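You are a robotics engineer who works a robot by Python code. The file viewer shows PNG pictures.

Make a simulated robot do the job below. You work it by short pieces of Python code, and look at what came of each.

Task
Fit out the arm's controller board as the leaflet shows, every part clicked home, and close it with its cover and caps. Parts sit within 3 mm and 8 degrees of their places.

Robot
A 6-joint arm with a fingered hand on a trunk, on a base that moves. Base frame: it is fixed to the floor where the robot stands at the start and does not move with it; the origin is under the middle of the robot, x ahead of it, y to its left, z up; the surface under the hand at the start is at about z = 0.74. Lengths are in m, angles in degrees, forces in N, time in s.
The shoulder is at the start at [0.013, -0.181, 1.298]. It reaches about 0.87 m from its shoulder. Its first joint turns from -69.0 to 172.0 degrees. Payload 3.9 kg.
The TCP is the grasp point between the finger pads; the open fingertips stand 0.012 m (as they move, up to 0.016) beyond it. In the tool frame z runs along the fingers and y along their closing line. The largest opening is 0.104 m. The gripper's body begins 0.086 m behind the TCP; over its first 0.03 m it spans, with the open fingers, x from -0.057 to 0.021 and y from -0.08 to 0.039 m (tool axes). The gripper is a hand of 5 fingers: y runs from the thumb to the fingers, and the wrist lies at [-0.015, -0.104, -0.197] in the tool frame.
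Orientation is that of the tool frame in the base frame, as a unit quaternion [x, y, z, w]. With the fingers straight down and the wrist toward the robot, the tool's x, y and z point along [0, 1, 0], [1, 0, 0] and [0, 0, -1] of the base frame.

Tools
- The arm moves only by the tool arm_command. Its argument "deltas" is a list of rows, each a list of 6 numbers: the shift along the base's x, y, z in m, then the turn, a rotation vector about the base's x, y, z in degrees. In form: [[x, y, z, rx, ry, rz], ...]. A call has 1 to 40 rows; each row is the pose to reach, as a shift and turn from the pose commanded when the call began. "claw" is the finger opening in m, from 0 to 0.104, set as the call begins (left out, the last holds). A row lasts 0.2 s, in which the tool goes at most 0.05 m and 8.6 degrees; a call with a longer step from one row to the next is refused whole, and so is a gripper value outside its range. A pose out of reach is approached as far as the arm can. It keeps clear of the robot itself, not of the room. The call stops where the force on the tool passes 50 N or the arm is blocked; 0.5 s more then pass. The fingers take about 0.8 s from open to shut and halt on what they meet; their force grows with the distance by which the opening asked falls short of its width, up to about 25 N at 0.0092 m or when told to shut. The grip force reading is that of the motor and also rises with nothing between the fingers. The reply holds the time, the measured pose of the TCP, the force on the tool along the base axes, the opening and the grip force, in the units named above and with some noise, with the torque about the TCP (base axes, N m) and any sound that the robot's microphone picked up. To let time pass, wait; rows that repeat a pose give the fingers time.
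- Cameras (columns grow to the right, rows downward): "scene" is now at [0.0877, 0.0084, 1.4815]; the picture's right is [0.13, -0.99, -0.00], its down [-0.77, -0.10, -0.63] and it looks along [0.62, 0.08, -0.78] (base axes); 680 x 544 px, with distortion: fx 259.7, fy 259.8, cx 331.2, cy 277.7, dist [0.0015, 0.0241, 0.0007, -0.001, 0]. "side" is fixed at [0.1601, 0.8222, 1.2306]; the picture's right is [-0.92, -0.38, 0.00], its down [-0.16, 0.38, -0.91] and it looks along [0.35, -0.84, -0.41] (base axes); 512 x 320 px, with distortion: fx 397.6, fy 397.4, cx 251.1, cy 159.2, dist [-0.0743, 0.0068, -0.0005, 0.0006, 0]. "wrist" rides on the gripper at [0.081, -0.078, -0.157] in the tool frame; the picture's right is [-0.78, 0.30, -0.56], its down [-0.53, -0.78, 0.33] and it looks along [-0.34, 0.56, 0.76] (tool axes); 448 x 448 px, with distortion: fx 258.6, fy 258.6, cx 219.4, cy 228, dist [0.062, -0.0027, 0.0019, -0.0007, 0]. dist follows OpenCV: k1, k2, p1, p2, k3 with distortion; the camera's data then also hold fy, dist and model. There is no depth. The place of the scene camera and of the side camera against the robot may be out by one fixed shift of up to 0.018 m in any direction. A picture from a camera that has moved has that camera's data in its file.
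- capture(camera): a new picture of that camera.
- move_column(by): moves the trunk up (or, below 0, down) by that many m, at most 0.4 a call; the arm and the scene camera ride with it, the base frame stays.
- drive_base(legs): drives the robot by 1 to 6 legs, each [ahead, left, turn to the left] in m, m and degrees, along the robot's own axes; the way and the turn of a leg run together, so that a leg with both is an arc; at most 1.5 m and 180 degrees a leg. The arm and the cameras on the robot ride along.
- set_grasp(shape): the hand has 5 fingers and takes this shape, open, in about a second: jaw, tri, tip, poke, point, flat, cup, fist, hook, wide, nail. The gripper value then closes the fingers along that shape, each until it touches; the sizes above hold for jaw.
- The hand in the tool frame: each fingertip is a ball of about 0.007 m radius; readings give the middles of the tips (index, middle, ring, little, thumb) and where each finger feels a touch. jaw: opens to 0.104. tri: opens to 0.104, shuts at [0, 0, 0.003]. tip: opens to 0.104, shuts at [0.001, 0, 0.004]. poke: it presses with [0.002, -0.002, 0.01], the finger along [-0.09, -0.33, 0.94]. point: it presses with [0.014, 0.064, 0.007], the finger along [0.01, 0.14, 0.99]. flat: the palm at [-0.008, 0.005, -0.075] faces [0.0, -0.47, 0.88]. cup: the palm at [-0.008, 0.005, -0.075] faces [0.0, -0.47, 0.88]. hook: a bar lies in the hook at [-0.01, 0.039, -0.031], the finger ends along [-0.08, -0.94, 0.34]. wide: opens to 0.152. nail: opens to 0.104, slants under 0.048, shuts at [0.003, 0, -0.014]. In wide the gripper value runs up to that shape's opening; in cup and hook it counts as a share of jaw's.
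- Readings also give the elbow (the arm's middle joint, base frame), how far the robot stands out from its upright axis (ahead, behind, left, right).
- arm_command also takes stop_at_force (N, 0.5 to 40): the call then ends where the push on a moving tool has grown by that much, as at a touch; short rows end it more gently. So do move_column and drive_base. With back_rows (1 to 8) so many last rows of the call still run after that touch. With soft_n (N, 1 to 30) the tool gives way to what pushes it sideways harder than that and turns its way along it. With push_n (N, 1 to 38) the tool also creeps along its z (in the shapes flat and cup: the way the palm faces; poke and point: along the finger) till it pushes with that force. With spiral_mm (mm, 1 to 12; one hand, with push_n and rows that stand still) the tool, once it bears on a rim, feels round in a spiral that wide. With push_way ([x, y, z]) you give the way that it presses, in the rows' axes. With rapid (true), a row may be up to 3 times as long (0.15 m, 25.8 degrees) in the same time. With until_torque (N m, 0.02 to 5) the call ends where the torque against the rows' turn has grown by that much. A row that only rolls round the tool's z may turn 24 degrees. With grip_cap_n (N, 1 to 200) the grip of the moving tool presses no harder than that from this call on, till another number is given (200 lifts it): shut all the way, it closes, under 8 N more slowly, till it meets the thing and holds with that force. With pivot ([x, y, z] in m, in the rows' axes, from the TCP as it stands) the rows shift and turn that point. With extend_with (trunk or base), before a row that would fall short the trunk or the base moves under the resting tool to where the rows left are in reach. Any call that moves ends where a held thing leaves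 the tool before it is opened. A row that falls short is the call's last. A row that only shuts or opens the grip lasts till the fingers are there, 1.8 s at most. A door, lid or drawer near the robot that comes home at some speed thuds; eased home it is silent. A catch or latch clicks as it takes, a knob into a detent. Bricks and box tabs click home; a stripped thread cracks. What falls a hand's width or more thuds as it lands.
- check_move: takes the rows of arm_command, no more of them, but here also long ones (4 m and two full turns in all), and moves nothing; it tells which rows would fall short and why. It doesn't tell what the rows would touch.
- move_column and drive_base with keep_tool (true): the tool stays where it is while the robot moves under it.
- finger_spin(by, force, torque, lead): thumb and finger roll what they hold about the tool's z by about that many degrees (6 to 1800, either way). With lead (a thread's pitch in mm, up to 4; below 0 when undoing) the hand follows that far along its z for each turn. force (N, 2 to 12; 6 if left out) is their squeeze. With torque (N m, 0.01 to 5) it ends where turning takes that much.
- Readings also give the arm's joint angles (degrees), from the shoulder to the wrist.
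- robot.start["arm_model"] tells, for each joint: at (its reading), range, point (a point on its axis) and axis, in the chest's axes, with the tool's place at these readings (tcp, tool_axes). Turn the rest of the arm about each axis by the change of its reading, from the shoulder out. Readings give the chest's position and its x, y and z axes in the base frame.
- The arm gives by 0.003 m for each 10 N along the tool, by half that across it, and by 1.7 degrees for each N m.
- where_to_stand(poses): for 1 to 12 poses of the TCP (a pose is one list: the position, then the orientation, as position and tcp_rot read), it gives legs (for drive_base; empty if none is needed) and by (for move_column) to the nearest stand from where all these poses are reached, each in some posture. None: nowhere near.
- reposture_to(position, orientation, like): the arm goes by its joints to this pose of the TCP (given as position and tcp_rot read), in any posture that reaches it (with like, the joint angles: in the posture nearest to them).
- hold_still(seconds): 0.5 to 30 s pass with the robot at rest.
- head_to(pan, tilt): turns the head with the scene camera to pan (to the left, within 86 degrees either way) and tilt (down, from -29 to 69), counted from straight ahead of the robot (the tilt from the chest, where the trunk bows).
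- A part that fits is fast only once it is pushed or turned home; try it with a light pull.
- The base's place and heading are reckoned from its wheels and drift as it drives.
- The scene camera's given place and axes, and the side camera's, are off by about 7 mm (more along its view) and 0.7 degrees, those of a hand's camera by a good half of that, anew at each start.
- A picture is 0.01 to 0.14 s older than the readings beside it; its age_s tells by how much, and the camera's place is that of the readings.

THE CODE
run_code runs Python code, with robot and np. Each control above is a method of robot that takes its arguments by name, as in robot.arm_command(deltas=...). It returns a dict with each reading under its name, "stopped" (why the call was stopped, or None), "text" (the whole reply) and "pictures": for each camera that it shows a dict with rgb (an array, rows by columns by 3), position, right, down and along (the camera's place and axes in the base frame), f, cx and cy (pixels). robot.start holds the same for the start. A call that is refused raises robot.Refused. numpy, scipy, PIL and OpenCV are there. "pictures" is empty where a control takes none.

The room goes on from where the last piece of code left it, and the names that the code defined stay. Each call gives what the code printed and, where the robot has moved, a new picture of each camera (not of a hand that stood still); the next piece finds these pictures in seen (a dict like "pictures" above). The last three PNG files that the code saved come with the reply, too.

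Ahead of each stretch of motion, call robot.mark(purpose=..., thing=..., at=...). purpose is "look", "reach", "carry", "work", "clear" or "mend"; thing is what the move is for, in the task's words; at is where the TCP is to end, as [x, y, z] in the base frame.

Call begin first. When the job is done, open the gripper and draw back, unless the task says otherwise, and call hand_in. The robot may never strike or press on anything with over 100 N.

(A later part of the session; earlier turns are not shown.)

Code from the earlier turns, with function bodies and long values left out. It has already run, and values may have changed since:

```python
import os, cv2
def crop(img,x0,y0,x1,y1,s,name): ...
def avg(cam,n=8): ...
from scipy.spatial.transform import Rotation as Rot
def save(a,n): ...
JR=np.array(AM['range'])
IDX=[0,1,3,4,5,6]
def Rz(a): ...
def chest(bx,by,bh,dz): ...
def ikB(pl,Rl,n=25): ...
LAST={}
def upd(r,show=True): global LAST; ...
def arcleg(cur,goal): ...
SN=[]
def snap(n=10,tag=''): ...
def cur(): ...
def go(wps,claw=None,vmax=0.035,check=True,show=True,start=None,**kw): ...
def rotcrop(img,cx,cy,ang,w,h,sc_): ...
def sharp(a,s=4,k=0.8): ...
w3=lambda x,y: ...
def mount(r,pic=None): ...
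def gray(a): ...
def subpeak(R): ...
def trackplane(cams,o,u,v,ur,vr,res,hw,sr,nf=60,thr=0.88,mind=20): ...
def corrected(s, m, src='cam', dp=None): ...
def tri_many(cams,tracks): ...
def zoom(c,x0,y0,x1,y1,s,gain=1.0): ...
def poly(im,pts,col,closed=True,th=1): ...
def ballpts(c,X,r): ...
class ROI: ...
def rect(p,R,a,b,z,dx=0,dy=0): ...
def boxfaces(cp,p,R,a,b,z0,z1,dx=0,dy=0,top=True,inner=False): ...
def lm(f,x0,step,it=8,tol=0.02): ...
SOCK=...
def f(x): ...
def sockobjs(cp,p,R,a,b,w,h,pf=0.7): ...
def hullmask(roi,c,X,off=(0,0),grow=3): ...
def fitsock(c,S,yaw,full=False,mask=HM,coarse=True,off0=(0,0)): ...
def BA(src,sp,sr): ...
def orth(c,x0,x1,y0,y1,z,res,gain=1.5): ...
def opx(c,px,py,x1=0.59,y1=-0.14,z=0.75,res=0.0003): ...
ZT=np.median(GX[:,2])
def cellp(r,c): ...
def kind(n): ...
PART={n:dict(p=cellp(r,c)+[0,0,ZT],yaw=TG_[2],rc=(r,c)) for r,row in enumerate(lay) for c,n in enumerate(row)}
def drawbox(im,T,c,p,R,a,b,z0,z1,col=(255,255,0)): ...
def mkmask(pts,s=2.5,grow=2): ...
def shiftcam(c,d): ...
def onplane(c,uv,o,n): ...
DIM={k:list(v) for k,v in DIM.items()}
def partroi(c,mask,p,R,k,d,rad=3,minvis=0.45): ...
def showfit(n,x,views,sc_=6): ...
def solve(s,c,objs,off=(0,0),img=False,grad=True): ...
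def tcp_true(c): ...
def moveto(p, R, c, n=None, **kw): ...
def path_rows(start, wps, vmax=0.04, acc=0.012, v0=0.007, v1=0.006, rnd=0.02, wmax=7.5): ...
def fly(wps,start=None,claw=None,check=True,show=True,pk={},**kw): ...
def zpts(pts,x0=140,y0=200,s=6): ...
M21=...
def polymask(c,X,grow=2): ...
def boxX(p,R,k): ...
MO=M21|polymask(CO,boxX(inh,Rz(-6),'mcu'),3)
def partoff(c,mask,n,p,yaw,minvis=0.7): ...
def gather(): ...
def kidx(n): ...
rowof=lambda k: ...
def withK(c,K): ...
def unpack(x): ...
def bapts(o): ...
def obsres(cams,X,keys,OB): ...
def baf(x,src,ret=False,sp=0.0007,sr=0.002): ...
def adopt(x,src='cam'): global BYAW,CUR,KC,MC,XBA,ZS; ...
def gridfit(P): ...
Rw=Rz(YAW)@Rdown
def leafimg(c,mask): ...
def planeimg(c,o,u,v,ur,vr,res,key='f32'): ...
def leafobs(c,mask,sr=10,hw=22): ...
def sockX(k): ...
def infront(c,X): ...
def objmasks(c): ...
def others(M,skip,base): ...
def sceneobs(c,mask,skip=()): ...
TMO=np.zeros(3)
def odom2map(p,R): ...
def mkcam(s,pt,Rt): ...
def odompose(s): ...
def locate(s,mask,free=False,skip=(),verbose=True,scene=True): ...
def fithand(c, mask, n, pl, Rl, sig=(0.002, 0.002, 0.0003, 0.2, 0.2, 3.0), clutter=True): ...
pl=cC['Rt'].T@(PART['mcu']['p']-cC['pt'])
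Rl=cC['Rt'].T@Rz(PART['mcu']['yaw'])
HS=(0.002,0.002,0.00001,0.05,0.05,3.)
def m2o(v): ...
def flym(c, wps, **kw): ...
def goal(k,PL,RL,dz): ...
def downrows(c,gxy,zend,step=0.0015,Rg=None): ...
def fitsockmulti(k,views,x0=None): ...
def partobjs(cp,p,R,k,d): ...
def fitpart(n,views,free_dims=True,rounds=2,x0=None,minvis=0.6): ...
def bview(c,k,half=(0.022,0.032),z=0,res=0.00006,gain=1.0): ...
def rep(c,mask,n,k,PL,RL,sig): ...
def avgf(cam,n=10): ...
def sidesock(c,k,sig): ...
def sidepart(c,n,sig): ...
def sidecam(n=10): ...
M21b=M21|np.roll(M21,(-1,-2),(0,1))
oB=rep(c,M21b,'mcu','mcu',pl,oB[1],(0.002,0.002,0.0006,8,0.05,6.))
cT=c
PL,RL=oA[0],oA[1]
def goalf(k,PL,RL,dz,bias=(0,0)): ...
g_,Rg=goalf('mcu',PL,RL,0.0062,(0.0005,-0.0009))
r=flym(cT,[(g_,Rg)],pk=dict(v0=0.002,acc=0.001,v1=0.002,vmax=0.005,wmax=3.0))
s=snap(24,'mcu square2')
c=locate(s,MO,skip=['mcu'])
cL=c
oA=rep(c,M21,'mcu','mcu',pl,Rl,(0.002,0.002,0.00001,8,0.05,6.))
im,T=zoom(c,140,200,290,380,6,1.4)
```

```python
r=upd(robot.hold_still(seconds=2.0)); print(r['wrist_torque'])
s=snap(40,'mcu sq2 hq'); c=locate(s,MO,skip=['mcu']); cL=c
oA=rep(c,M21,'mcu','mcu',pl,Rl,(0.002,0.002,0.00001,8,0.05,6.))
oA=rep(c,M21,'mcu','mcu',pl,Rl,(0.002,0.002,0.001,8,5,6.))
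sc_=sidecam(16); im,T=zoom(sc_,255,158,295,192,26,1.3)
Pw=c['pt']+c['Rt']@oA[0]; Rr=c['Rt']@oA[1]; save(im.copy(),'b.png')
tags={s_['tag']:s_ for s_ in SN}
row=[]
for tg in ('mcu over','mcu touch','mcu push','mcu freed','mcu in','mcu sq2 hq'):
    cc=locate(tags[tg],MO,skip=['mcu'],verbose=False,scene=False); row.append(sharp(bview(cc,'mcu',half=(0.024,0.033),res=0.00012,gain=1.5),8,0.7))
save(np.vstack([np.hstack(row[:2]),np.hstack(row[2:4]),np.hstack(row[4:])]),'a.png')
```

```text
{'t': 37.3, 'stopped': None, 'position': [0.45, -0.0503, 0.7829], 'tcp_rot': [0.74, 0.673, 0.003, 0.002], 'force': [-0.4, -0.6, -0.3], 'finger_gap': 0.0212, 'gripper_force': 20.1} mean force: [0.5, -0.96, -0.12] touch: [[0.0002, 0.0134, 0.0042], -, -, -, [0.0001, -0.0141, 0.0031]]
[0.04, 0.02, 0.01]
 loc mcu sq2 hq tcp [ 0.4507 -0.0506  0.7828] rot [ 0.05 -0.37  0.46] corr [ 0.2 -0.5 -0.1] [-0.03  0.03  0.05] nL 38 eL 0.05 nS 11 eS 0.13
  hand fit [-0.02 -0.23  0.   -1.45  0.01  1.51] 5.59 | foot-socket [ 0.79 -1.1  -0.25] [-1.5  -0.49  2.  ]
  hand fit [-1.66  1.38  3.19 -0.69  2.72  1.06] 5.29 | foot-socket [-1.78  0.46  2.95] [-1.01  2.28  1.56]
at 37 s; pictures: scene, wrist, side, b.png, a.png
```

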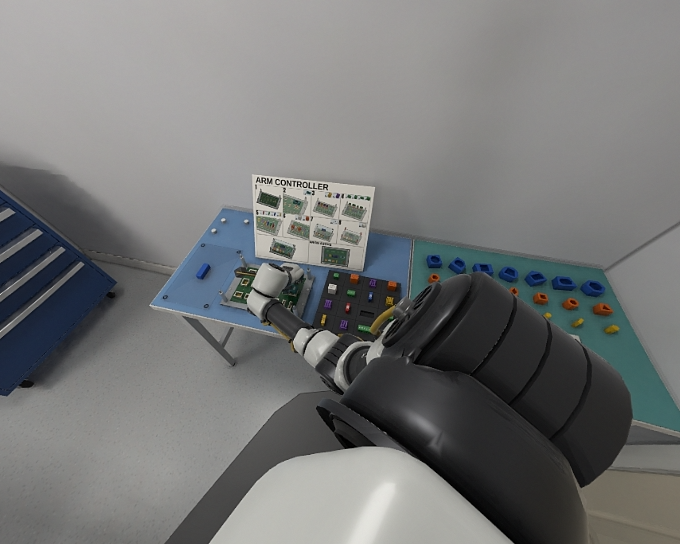

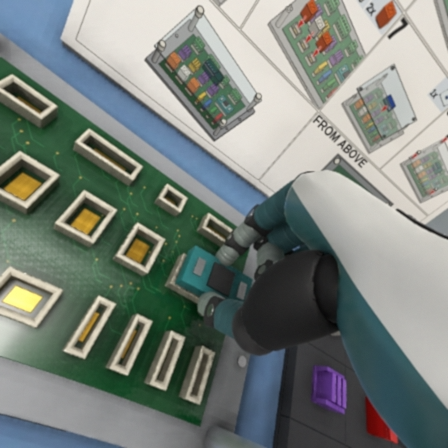

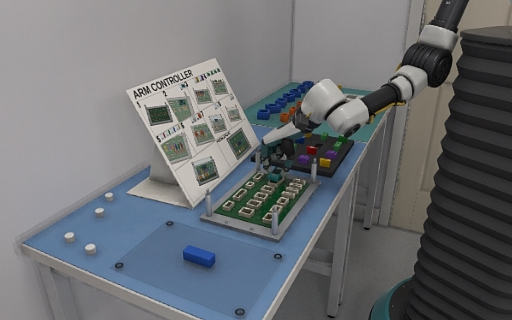

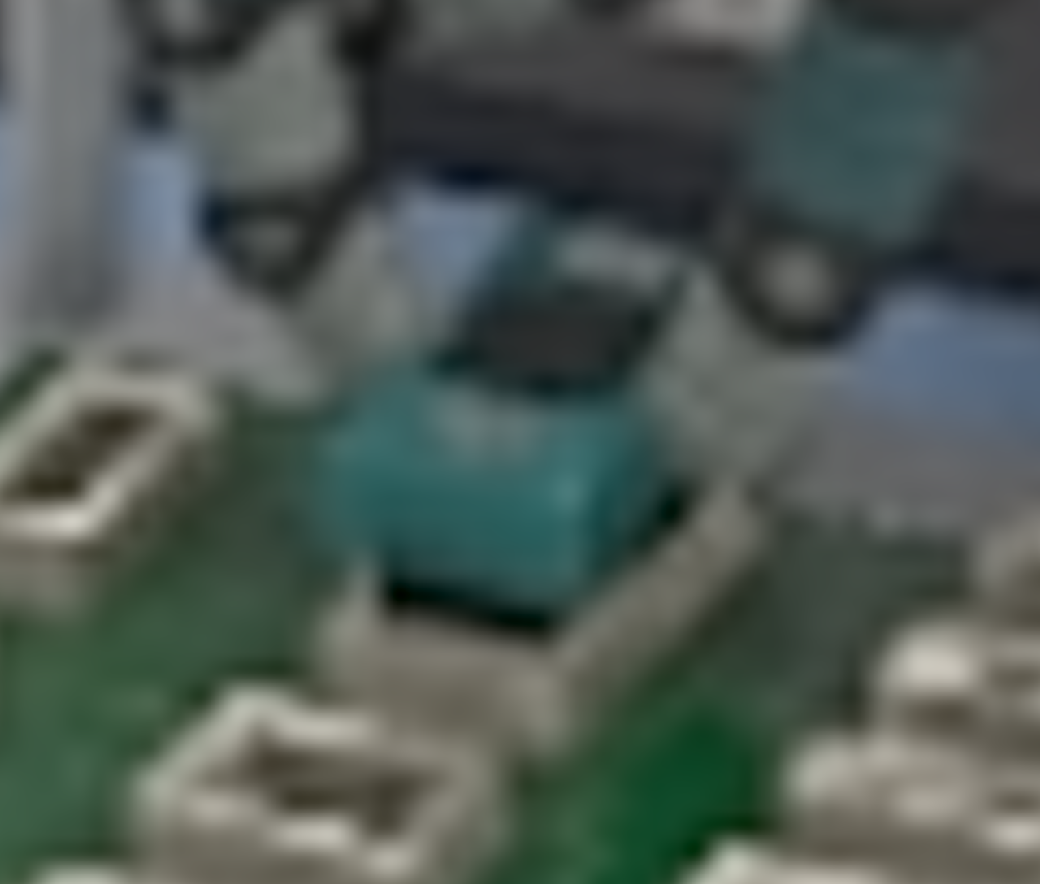

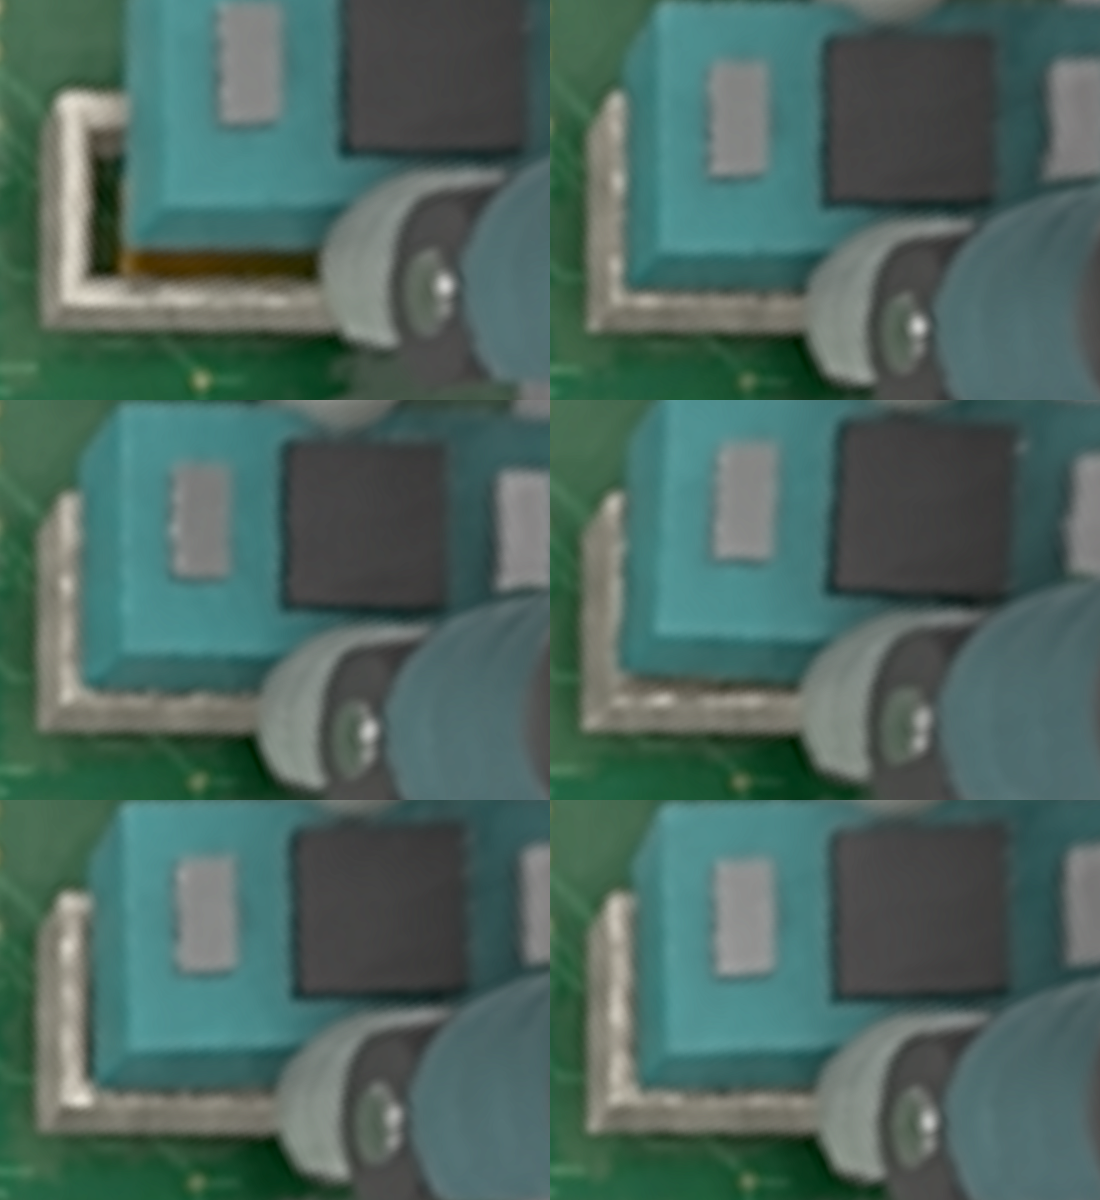

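```python
robot.mark(purpose='work',thing='controller module (step 2)',at=[0.4507,-0.0513,0.775])
r=upd(robot.arm_command(deltas=[[0.0001,-0.0009,-0.0012*(i+0.5),0,0,-0.5] for i in range(15)],stop_at_force=20,grip_cap_n=200,claw=0.0)); print(r['wrist_torque'])
s=snap(24,'mcu push2'); c=locate(s,MO,skip=['mcu']); cT=c
oA=rep(c,M21,'mcu','mcu',pl,Rl,(0.002,0.002,0.00001,8,0.05,6.))
im,T=zoom(c,140,200,290,380,6,1.4); save(im,'b.png')
sc_=sidecam(8); save(zoom(sc_,255,158,295,192,26,1.3)[0],'c.png')
```

```text
{'t': 40.7, 'stopped': None, 'position': [0.4509, -0.0501, 0.7728], 'tcp_rot': [0.742, 0.67, 0.007, 0.002], 'force': [-4.8, -3.4, 16.6], 'finger_gap': 0.0211, 'gripper_force': 25.1} touch: [[0.0002, 0.0132, 0.0024], -, -, -, [0.0001, -0.0139, 0.0022]] joints allow a turn about the tool's z of: [50.0, -130.0] heard: snap
[-0.06, 0.04, -0.03]
 loc mcu push2 tcp [ 0.4515 -0.0502  0.7737] rot [ 0.3  -0.7  -0.01] corr [ 0.5 -0.3  0.9] [-0.09  0.03  0.03] nL 38 eL 0.07 nS 11 eS 0.14
  hand fit [ 0.21 -1.6   0.   -1.87 -0.   -0.67] 4.2 | foot-socket [ 2.05 -1.96 -9.29] [-1.64 -0.86 -0.64]
at 41 s; pictures: scene, wrist, side, b.png, c.png
```

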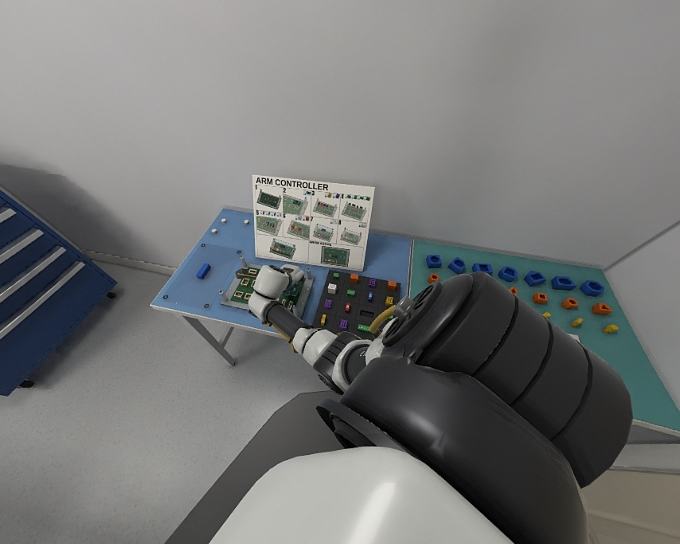

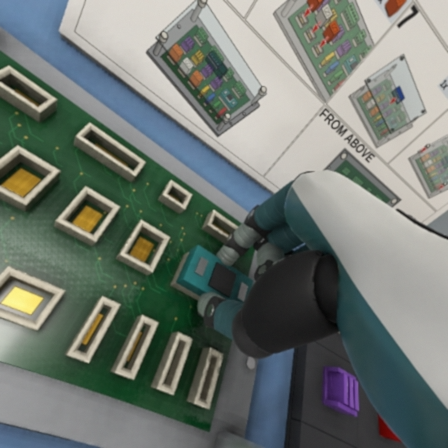

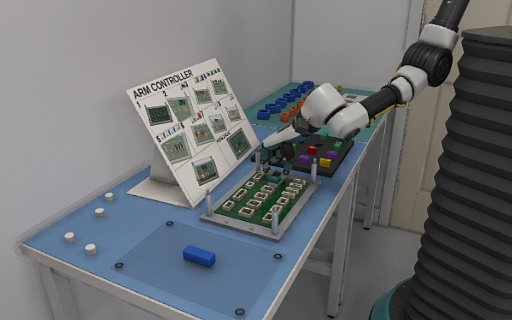

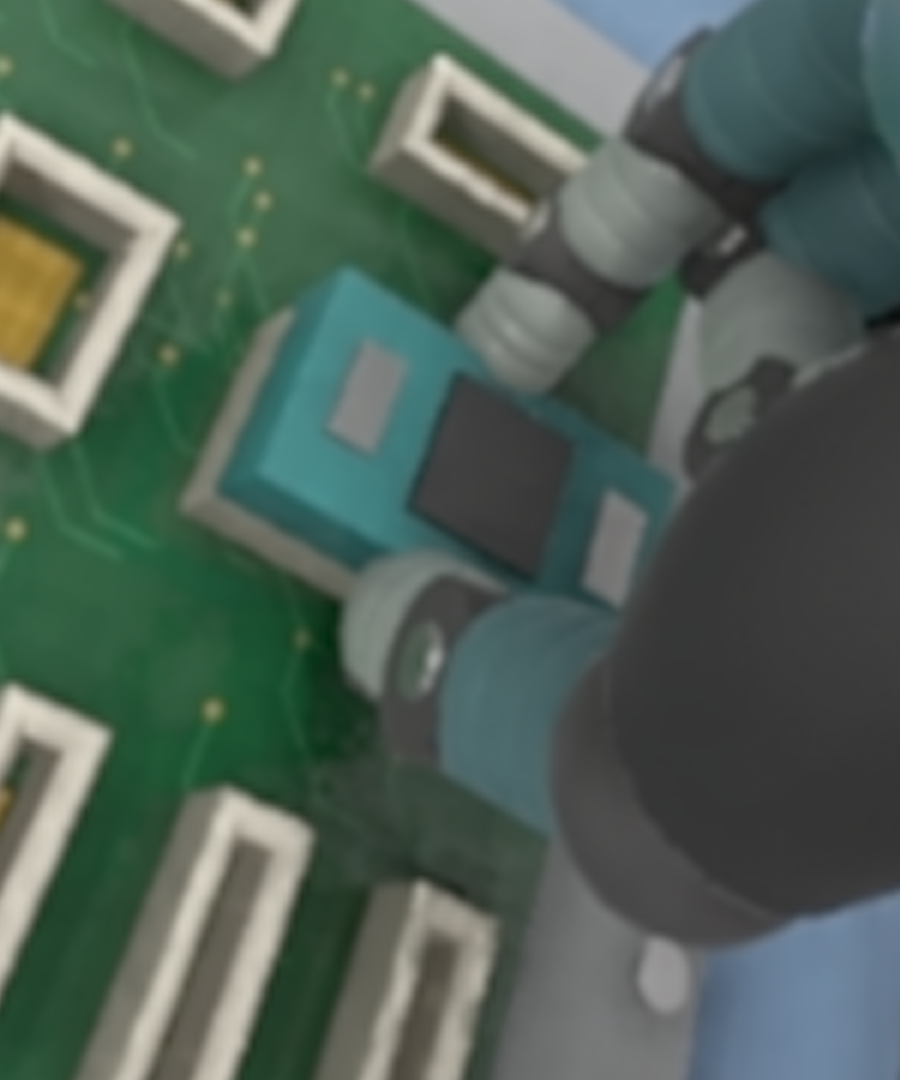

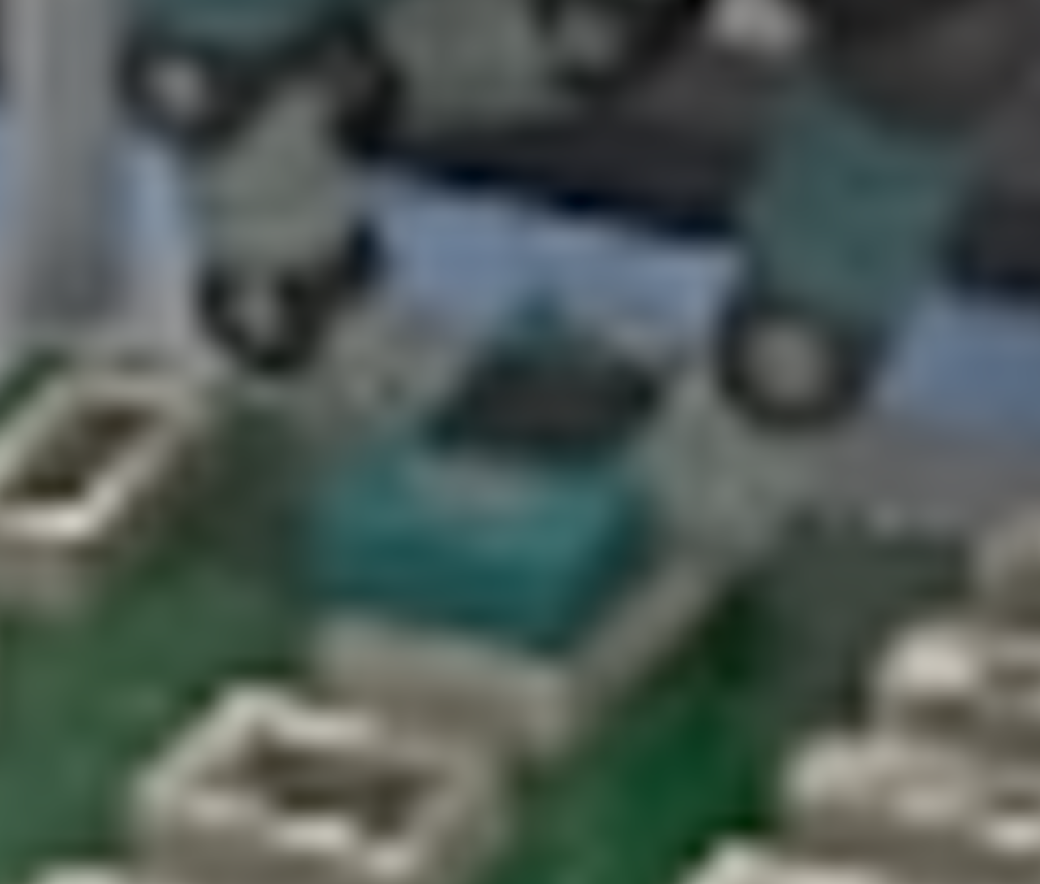

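```python
r=upd(robot.arm_command(deltas=[[-0.0002,-0.0002,0.005,0,0,0],[-0.0003,-0.0003,0.009,0,0,0]]+[[-0.0003,-0.0003,0.012,0,0,0]]*3)); print(r['wrist_torque'])
s=snap(16,'mcu pull'); c=locate(s,MO,skip=['mcu']); cT=c
oA=rep(c,M21,'mcu','mcu',pl,Rl,(0.002,0.002,0.002,0.05,0.05,0.5))
sc_=sidecam(8); save(zoom(sc_,255,158,295,192,20,1.3)[0],'c.png')
```

```text
{'t': 41.7, 'stopped': None, 'position': [0.4504, -0.0513, 0.7743], 'tcp_rot': [0.742, 0.67, 0.002, 0.0], 'force': [0.7, 1.6, -4.9], 'finger_gap': 0.0211, 'gripper_force': 25.3} mean force: [0.4, 1.1, -3.58] touch: [[-0.0005, 0.0122, 0.0041], -, -, -, [0.0008, -0.014, 0.0022]] joints allow a turn about the tool's z of: [60.0, -130.0]
[-0.01, -0.02, 0.05]
 loc mcu pull tcp [ 0.4512 -0.0508  0.7755] rot [-0.   -0.28  0.01] corr [ 0.6 -0.4  0.2] [-0.13 -0.07  0.01] nL 37 eL 0.06 nS 11 eS 0.12
  hand fit [-0.95  0.73  1.39 -0.    0.01 -0.1 ] 4.27 | foot-socket [ 0.24  0.05 -6.12] [-0.12 -0.27 -0.07]
at 42 s; pictures: scene, wrist, side, c.png
```

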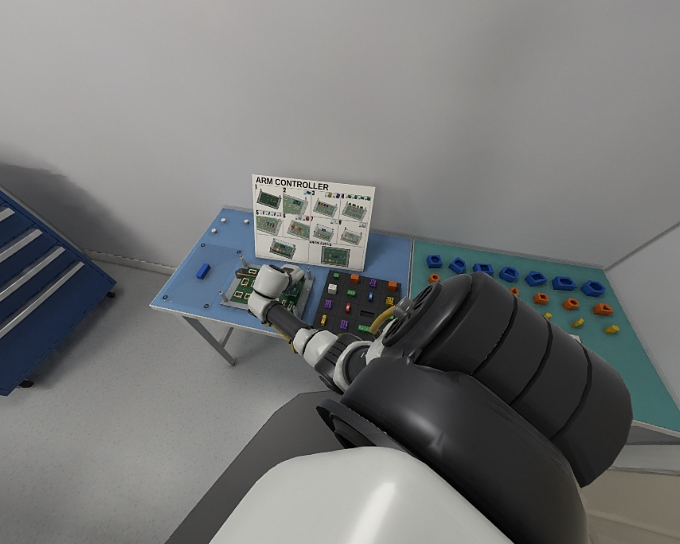

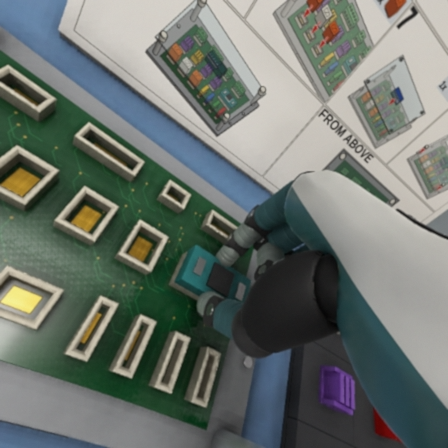

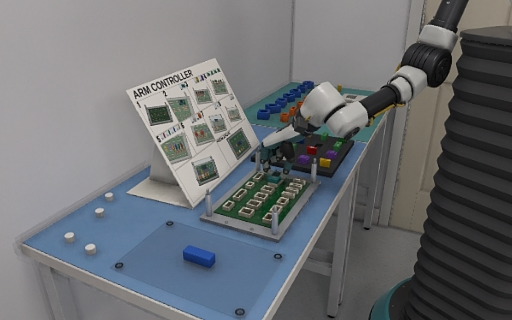

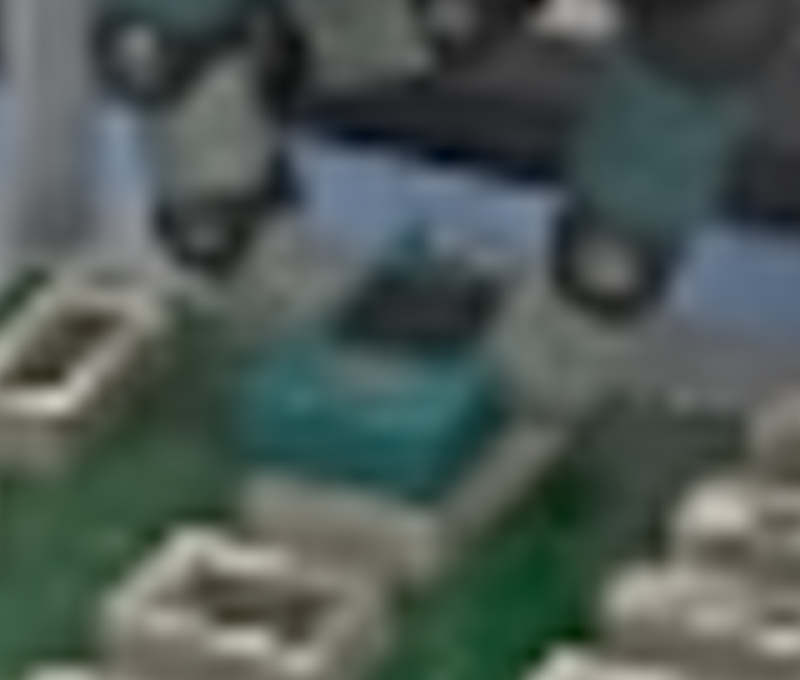

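```python
PART['mcu'].update(at='mcu',p=SOCK['mcu']['p']+[0,0,0.0],yaw=BYAW)
def reach(p,R=None,base=None,dz=0):
    R=Rw if R is None else R; b=np.array(LAST['robot x, y, heading']) if base is None else np.array(base)
    Q=Rz(-TMO[2]); po=Q@(np.array(p)-[TMO[0],TMO[1],0]); Ro=Q@R
    cp,cR=chest(b[0],b[1],b[2],0.0485+dz); q,e,P,sv=ikB(((po-cp)@cR)[None],(cR.T@Ro)[None],30)
    lim=np.minimum(q-JR[IDX,0],JR[IDX,1]-q).min(); ymax=np.interp(P[0,2,0],[0.08,0.13,0.22,0.29],[-0.165,-0.154,-0.125,-0.11]); bb=(ymax-P[0,2,1])*1000+9
    return q[0],e[0],lim,bb,sv[0]
def reachtab(base=None,dz=0):
    for nm,p in [(n,P_['p']) for n,P_ in PART.items() if P_['at']=='tray']+[('S'+k,S['p']) for k,S in SOCK.items()]:
        a=[reach([p[0],p[1],z],base=base,dz=dz) for z in (0.770,0.825)]
        print('%-6s'%nm,np.round(p[:2],3),' | '.join('q%s e%.0f lim%.0f body%.0f sv%.3f'%(np.round(v[0]).astype(int),v[1],v[2],v[3],v[4]) for v in a))
reachtab()
```

```text
t2     [ 0.532 -0.202] q[  3  25  68 -11 -55  71] e0 lim48 body163 sv0.113 | q[ -1  29  82  -5 -65  70] e0 lim50 body185 sv0.123
relO1  [ 0.525 -0.268] q[ -9  32  76  -5 -53  76] e0 lim55 body197 sv0.121 | q[-14  38  89   1 -62  78] e0 lim52 body229 sv0.111
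drvP1  [ 0.518 -0.334] q[-20  39  80  -1 -48  83] e0 lim46 body230 sv0.111 | q[-29  49  93   5 -54  90] e0 lim37 body273 sv0.086
relO2  [ 0.511 -0.4  ] q[-32  46  81   0 -40  92] e0 lim34 body259 sv0.090 | q[-47  61  93   3 -43 109] e0 lim19 body312 sv0.052
relW   [ 0.472 -0.196] q[ -5  20  80 -16 -61  75] e0 lim43 body139 sv0.124 | q[ -7  24  92 -11 -71  73] e0 lim44 body159 sv0.127
t3     [ 0.465 -0.262] q[-16  27  87 -11 -58  80] e0 lim50 body176 sv0.125 | q[-20  34  99  -5 -67  81] e0 lim45 body208 sv0.111
fusB   [ 0.458 -0.328] q[-28  35  90  -8 -53  88] e0 lim38 body214 sv0.121 | q[-35  46 103  -2 -60  95] e0 lim31 body260 sv0.083
drvY   [ 0.452 -0.393] q[-40  43  91  -8 -45 100] e0 lim26 body247 sv0.098 | q[-54  60 102  -5 -49 117] e0 lim12 body308 sv0.047
drvP2  [ 0.412 -0.19 ] q[-10  14  88 -23 -64  76] e0 lim37 body104 sv0.125 | q[-12  17 100 -19 -74  73] e0 lim40 body120 sv0.127
fusR   [ 0.405 -0.256] q[-21  21  94 -18 -61  81] e0 lim44 body142 sv0.124 | q[-24  26 107 -13 -71  81] e0 lim37 body170 sv0.111
t4     [ 0.392 -0.387] q[-45  37  98 -16 -49 102] e0 lim21 body221 sv0.104 | q[-56  52 110 -12 -55 116] e0 lim10 body282 sv0.056
fusY   [ 0.352 -0.184] q[-15   6  94 -31 -65  76] e0 lim29 body59 sv0.123 | q[-16   7 105 -28 -75  71] e0 lim30 body65 sv0.125
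drvP3  [ 0.346 -0.25 ] q[-25  13 100 -26 -63  81] e0 lim36 body95 sv0.121 | q[-28  16 112 -22 -72  78] e0 lim32 body112 sv0.114
t5     [ 0.339 -0.315] q[-36  20 104 -24 -58  89] e0 lim30 body137 sv0.117 | q[-41  26 116 -19 -67  90] e0 lim25 body169 sv0.096
fusG   [ 0.332 -0.381] q[-48  28 104 -24 -52 101] e0 lim18 body178 sv0.105 | q[-56  38 116 -20 -60 108] e0 lim10 body228 sv0.073
St3    [0.515 0.103] q[ 42   2  22 -37 -50  82] e54 lim20 body91 sv0.006 | q[ 53   2   8 -39 -49  85] e33 lim6 body94 sv0.026
St5    [0.51  0.048] q[ 45   4  11 -41 -44  88] e22 lim9 body108 sv0.018 | q[ 41   5  30 -35 -57  78] e0 lim28 body102 sv0.050
St2    [ 0.504 -0.005] q[ 33   7  32 -34 -51  80] e0 lim30 body108 sv0.053 | q[ 28   7  52 -29 -64  71] e0 lim30 body106 sv0.089
St4    [ 0.499 -0.054] q[ 22  10  50 -28 -56  75] e0 lim33 body109 sv0.085 | q[ 19  11  65 -24 -67  68] e0 lim34 body111 sv0.111
Sd1    [0.467 0.115] q[ 48  -2   7 -43 -47  92] e47 lim5 body73 sv0.025 | q[ 54  -1   5 -46 -51  93] e6 lim3 body70 sv0.005
Sd2    [0.463 0.078] q[ 46   0   8 -47 -46  95] e10 lim6 body81 sv0.011 | q[ 39   0  34 -39 -61  80] e0 lim23 body71 sv0.057
Sd3    [0.46 0.04] q[ 35   1  30 -41 -53  85] e0 lim24 body77 sv0.050 | q[ 30   1  49 -35 -65  75] e0 lim24 body71 sv0.086
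Sd4    [0.456 0.002] q[ 26   3  46 -36 -58  79] e0 lim26 body76 sv0.079 | q[ 23   3  61 -32 -68  72] e0 lim26 body72 sv0.106
Smcu   [ 0.45  -0.051] q[ 15   6  61 -31 -61  75] e0 lim29 body75 sv0.103 | q[ 14   6  74 -28 -71  69] e0 lim29 body76 sv0.124
Sr1    [0.414 0.121] q[ 43  -6  16 -48 -53  95] e19 lim14 body49 sv0.015 | q[ 43  -6  27 -45 -61  88] e0 lim17 body40 sv0.046
Sr2    [0.41  0.083] q[ 38  -4  24 -47 -55  92] e0 lim19 body47 sv0.041 | q[ 32  -5  45 -42 -67  80] e0 lim18 body36 sv0.081
Sr3    [0.406 0.045] q[ 27  -4  43 -43 -60  84] e0 lim19 body41 sv0.075 | q[ 24  -4  58 -40 -70  75] e0 lim19 body33 sv0.103
Sf1    [0.402 0.01 ] q[ 20  -2  54 -40 -62  80] e0 lim21 body37 sv0.094 | q[ 18  -3  68 -38 -72  72] e0 lim20 body30 sv0.117
Sf2    [ 0.4   -0.015] q[ 15  -1  61 -39 -64  78] e0 lim22 body35 sv0.104 | q[ 14  -2  74 -36 -73  71] e0 lim21 body30 sv0.124
Sf3    [ 0.397 -0.04 ] q[ 11   0  67 -37 -64  77] e0 lim23 body34 sv0.111 | q[ 10   0  79 -35 -74  70] e0 lim23 body31 sv0.129
Sf4    [ 0.395 -0.065] q[  7   1  72 -35 -65  75] e0 lim24 body37 sv0.116 | q[  6   1  84 -33 -74  69] e0 lim24 body36 sv0.131
at 42 s; pictures: none, as the robot has not moved
```

```python
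V42=np.array([(645,487),(622,520),(585,555),(557,590),(543,610),(550,632),(570,640),(585,630),(610,605),(640,585),(630,640),(615,675),(640,700),(612,750),(603,782),(548,782),(512,764),(485,775),(476,810),(490,840),(497,865),(580,885),(630,912),(680,905),(700,895),(780,870)],float)
V21=np.array([(665,487),(612,530),(585,575),(548,618),(538,640),(548,657),(570,664),(588,645),(612,632),(640,600),(630,640),(618,690),(630,712),(612,745),(603,748),(560,745),(525,724),(495,742),(492,775),(508,805),(512,812),(583,850),(620,882),(660,888),(690,875),(760,858)],float)
def handmask(gap,grow=2):
    V=V21+(V42-V21)*(gap-0.0212)/(0.0403-0.0212)
    return mkmask(list(V)+[(845,838),(880,930),(975,1070),(980,1125),(1125,1125),(1125,590),(990,515),(860,435),(810,422),(745,435),(700,465)],grow=grow)
GH={'drv':0.0135,'t':0.015,'fus':0.017,'rel':0.021}; OPEN={'drv':0.038,'t':0.027,'fus':0.0395,'rel':0.031}
def kk(n): k=kind(n); return 't' if k[0]=='t' else k
NAME={'drvP':'purple driver (step 3)','drvY':'yellow driver (step 3)','t2':'2-pole terminal (step 4)','t3':'3-pole terminal (step 4)','t4':'4-pole terminal (step 4)','t5':'5-pole terminal (step 4)','fusY':'yellow fuse (step 5)','fusB':'blue fuse (step 5)','fusG':'green fuse (step 5)','fusR':'red fuse (step 5)','relO':'orange relay (step 6)','relW':'white relay (step 6)','mcu':'controller module (step 2)'}
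def name(n): return NAME[n[:4]]
def map2odom(p): return Rz(-TMO[2])@(np.asarray(p,float)-[TMO[0],TMO[1],0])
def mark(purpose,thing,p): robot.mark(purpose=purpose,thing=thing,at=[round(float(v),4) for v in map2odom(p)])
def grasp_pose(n): return PART[n]['p']+[0,0,GH[kk(n)]]+Rw@[-0.0002,-0.0002,0]
GATE=np.array([0.441,-0.095,0.])
def look(tag,held=None,n_=12,**kw):
    s=snap(n_,tag); m=handmask(LAST['finger_gap'])
    if held is not None:
        c0_=mkcam(s,*odom2map(*odompose(s))); m=m|polymask(c0_,boxX(c0_['pt']+c0_['Rt']@HAND['pl'],c0_['Rt']@HAND['Rl'],kind(held)),3)
    return locate(s,m,**kw)
def release(n,c,dz=0.0,lat=(0,0,0)):
    mark('clear',name(n),c['pt']+[0,0,0.04])
    d=m2o(np.array(lat)+[0,0,dz]); return upd(robot.arm_command(deltas=[list(map(float,d))+[0,0,0]],claw=float(OPEN.get(kk(n),0.038))))
def tohover(n,c,via=True,zt=0.822,claw=None):
    g=grasp_pose(n); mark('reach',name(n),g); p=c['pt']; w=[([p[0],p[1],zt],Rw)]
    if via: w.append((GATE+[0,0,zt+0.004],Rw))
    zh=ZT+DIM[kind(n)][2]+0.019
    w+=[([g[0],g[1],zt],Rw),([g[0],g[1],zh],Rw)] if zt-zh>0.006 else [([g[0],g[1],zh],Rw)]
    return flym(c,w,claw=claw)
release('mcu',cT,-0.002)
tohover('drvP1',cT)
c=look('drvP1 hover'); print(grasp_pose('drvP1')-c['pt'])
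o=fitpart('drvP1',[(c,handmask(LAST['finger_gap']))],False); print(o[0][:2]-PART['drvP1']['p'][:2],o[0][2],o[1])
im,T=zoom(c,140,200,290,380,6,1.4); m=handmask(LAST['finger_gap'])
for ct in cv2.findContours(m,cv2.RETR_EXTERNAL,cv2.CHAIN_APPROX_NONE)[0]: poly(im,T(ct[:,0]),(255,0,0))
save(im,'b.png')
```

```text
{'t': 42.4, 'stopped': None, 'position': [0.4515, -0.0523, 0.7764], 'tcp_rot': [0.743, 0.669, 0.003, 0.0], 'force': [-0.1, 1.0, 0.0], 'finger_gap': 0.0289, 'gripper_force': 0.0} joints allow a turn about the tool's z of: [50.0, -130.0]
{'t': 45.5, 'stopped': None, 'position': [0.5171, -0.3346, 0.7934], 'tcp_rot': [0.743, 0.67, 0.001, -0.003], 'force': [-0.3, -0.6, -0.3], 'finger_gap': 0.0393, 'gripper_force': 0.1} joints allow a turn about the tool's z of: [120.0, -40.0]
code47:10: RuntimeWarning: overflow encountered in multiply
  J=np.abs(np.gradient(uv[...,0],axis=1)*np.gradient(uv[...,1],axis=0)-np.gradient(uv[...,0],axis=0)*np.gradient(uv[...,1],axis=1))
code47:10: RuntimeWarning: invalid value encountered in subtract
  J=np.abs(np.gradient(uv[...,0],axis=1)*np.gradient(uv[...,1],axis=0)-np.gradient(uv[...,0],axis=0)*np.gradient(uv[...,1],axis=1))
 loc drvP1 hover tcp [ 0.5165 -0.335   0.794 ] rot [0.15 0.17 0.  ] corr [-0.2  0.   0.7] [-0.11 -0.06  0.06] nL 10 eL 0.2 nS 6 eS 0.25
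[ 0.0014  0.001  -0.0244]
[0. 0.] -5.825639552160727 2.879920715976825
at 45 s; pictures: scene, wrist, side, b.png
```

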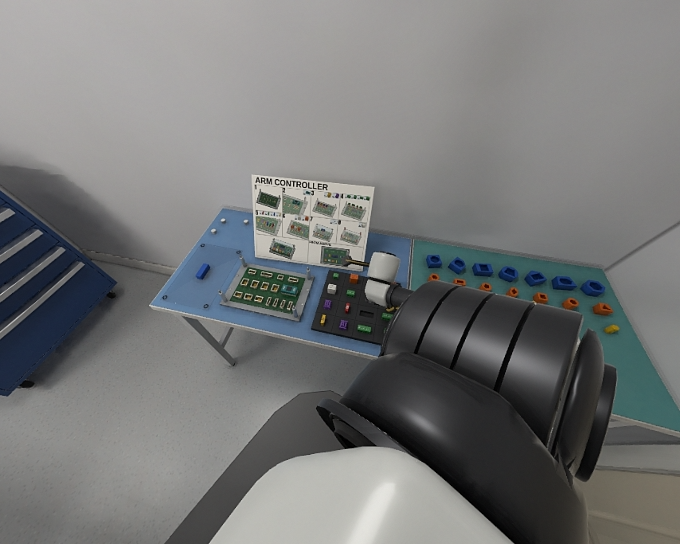

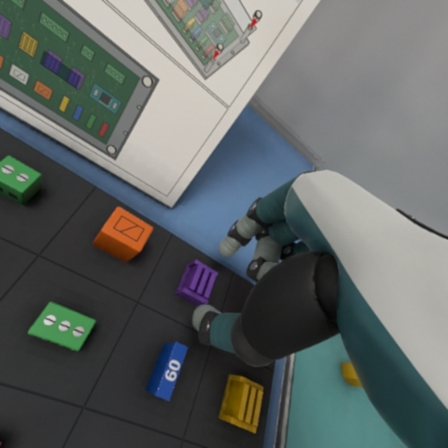

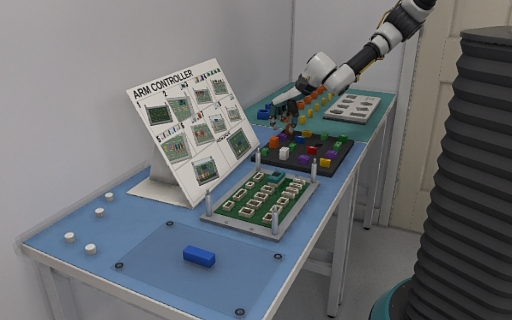

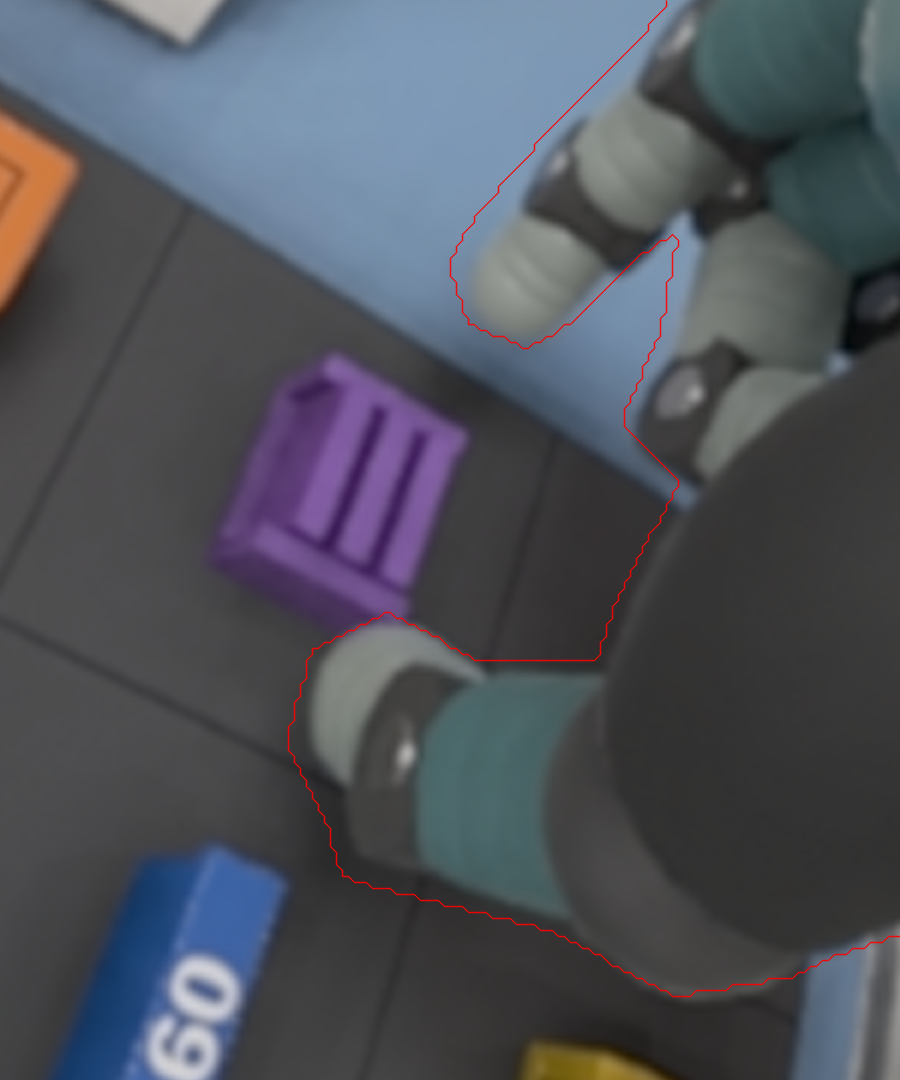

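```python
import warnings; warnings.filterwarnings('ignore')
HAND={}
def grab(n,c):
    g=grasp_pose(n); o=fitpart(n,[(c,handmask(LAST['finger_gap']))],False,minvis=0.4)
    if o is not None:
        d=o[0][:2]-PART[n]['p'][:2]; print(' part off grid',np.round(d*1000,1),round(o[0][2],1),round(o[1],1))
        if np.abs(d).max()>0.002: raise RuntimeError('part not at its place')
        g[:2]+=d
    flym(c,[(g,Rw)],pk=dict(v0=0.006,acc=0.004,v1=0.003,vmax=0.012),show=False)
    if LAST['stopped'] or abs(LAST['force'][2])>3: upd(LAST); raise RuntimeError('touched')
    upd(robot.arm_command(deltas=[[0,0,0,0,0,0]],claw=0.0))
    c=look(n+' closed',skip=[n]); P_=PART[n]
    pl=c['Rt'].T@(P_['p']-c['pt']); Rl=c['Rt'].T@Rz(P_['yaw']); P_['at']='hand'
    o=fithand(c,handmask(LAST['finger_gap']),n,pl,Rl,HS); print(' in hand by grid',np.round(pl*1000,1),'fit',np.round(o[2]*[1e3,1e3,1e3,1,1,1],2),round(o[3],1))
    HAND.update(n=n,pl=o[0],Rl=o[1],pl0=pl,Rl0=Rl,ref=c); save(o[4],'a.png')
    return c
HOV=0.014
def carry(n,k,c,zt=0.8085,via=True):
    g,Rg=goalf(k,HAND['pl'],HAND['Rl'],HOV,BIAS); mark('carry',name(n),g-[0,0,HOV]); p=c['pt']; z=zt+HAND['pl'][2]
    w=[([p[0],p[1],z],c['Rt'])]+([(GATE+[0,0,z+0.003],Rg)] if via else [])+[([g[0],g[1],z],Rg),(g,Rg)]
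    flym(c,w,pk=dict(v0=0.006,v1=0.004))
    return over(n,k)
def over(n,k):
    c=look(n+' over',held=n,n_=16); o=rep(c,handmask(LAST['finger_gap']),n,k,HAND['pl'],HAND['Rl'],HS); HAND['over']=o; save(o[4],'b.png'); return c
BIAS=(0.0002,-0.0005)
c=grab('drvP1',c)
c=carry('drvP1','d4',c)
im,T=zoom(c,120,180,290,380,5,1.3); save(im,'c.png')
```

```text
part off grid [0. 0.] -5.8 2.9
{'t': 48.5, 'stopped': None, 'position': [0.5181, -0.3342, 0.7698], 'tcp_rot': [0.743, 0.669, 0.003, 0.0], 'force': [1.5, 0.4, -0.1], 'finger_gap': 0.0193, 'gripper_force': 24.9} mean force: [0.77, -0.06, -0.05] touch: [[-0.0004, 0.0133, 0.0042], -, -, -, [0.0002, -0.0137, 0.0019]] joints allow a turn about the tool's z of: [100.0, -40.0]
 loc drvP1 closed tcp [ 0.5178 -0.3341  0.77  ] rot [ 0.19 -0.28 -0.04] corr [0.1 0.4 0.2] [-0.02 -0.04  0.11] nL 6 eL 0.17 nS 5 eS 0.25
 in hand by grid [ 0.3  0.3 13.9] fit [-0.6  -0.14 -0.   -0.   -0.    0.31] 2.6
{'t': 51.7, 'stopped': None, 'position': [0.4555, 0.0023, 0.7919], 'tcp_rot': [0.746, 0.666, 0.001, 0.0], 'force': [-1.0, 0.3, -1.1], 'finger_gap': 0.0191, 'gripper_force': 24.6} touch: [[-0.0001, 0.0133, 0.0037], -, -, -, [0.0003, -0.0142, 0.0018]] joints allow a turn about the tool's z of: [40.0, -120.0]
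 loc drvP1 over tcp [0.4559 0.0022 0.7916] rot [ 0.06 -0.07 -0.55] corr [ 0.1 -0.6 -0.7] [-0.04 -0.02  0.07] nL 43 eL 0.05 nS 13 eS 0.18
  hand fit [-0.41 -0.32 -0.    0.    0.   -0.5 ] 3.88 | foot-socket [-0.62 -0.34  7.52] [-0.14  0.2  -0.77]
at 52 s; pictures: scene, wrist, side, a.png, b.png, c.png
```

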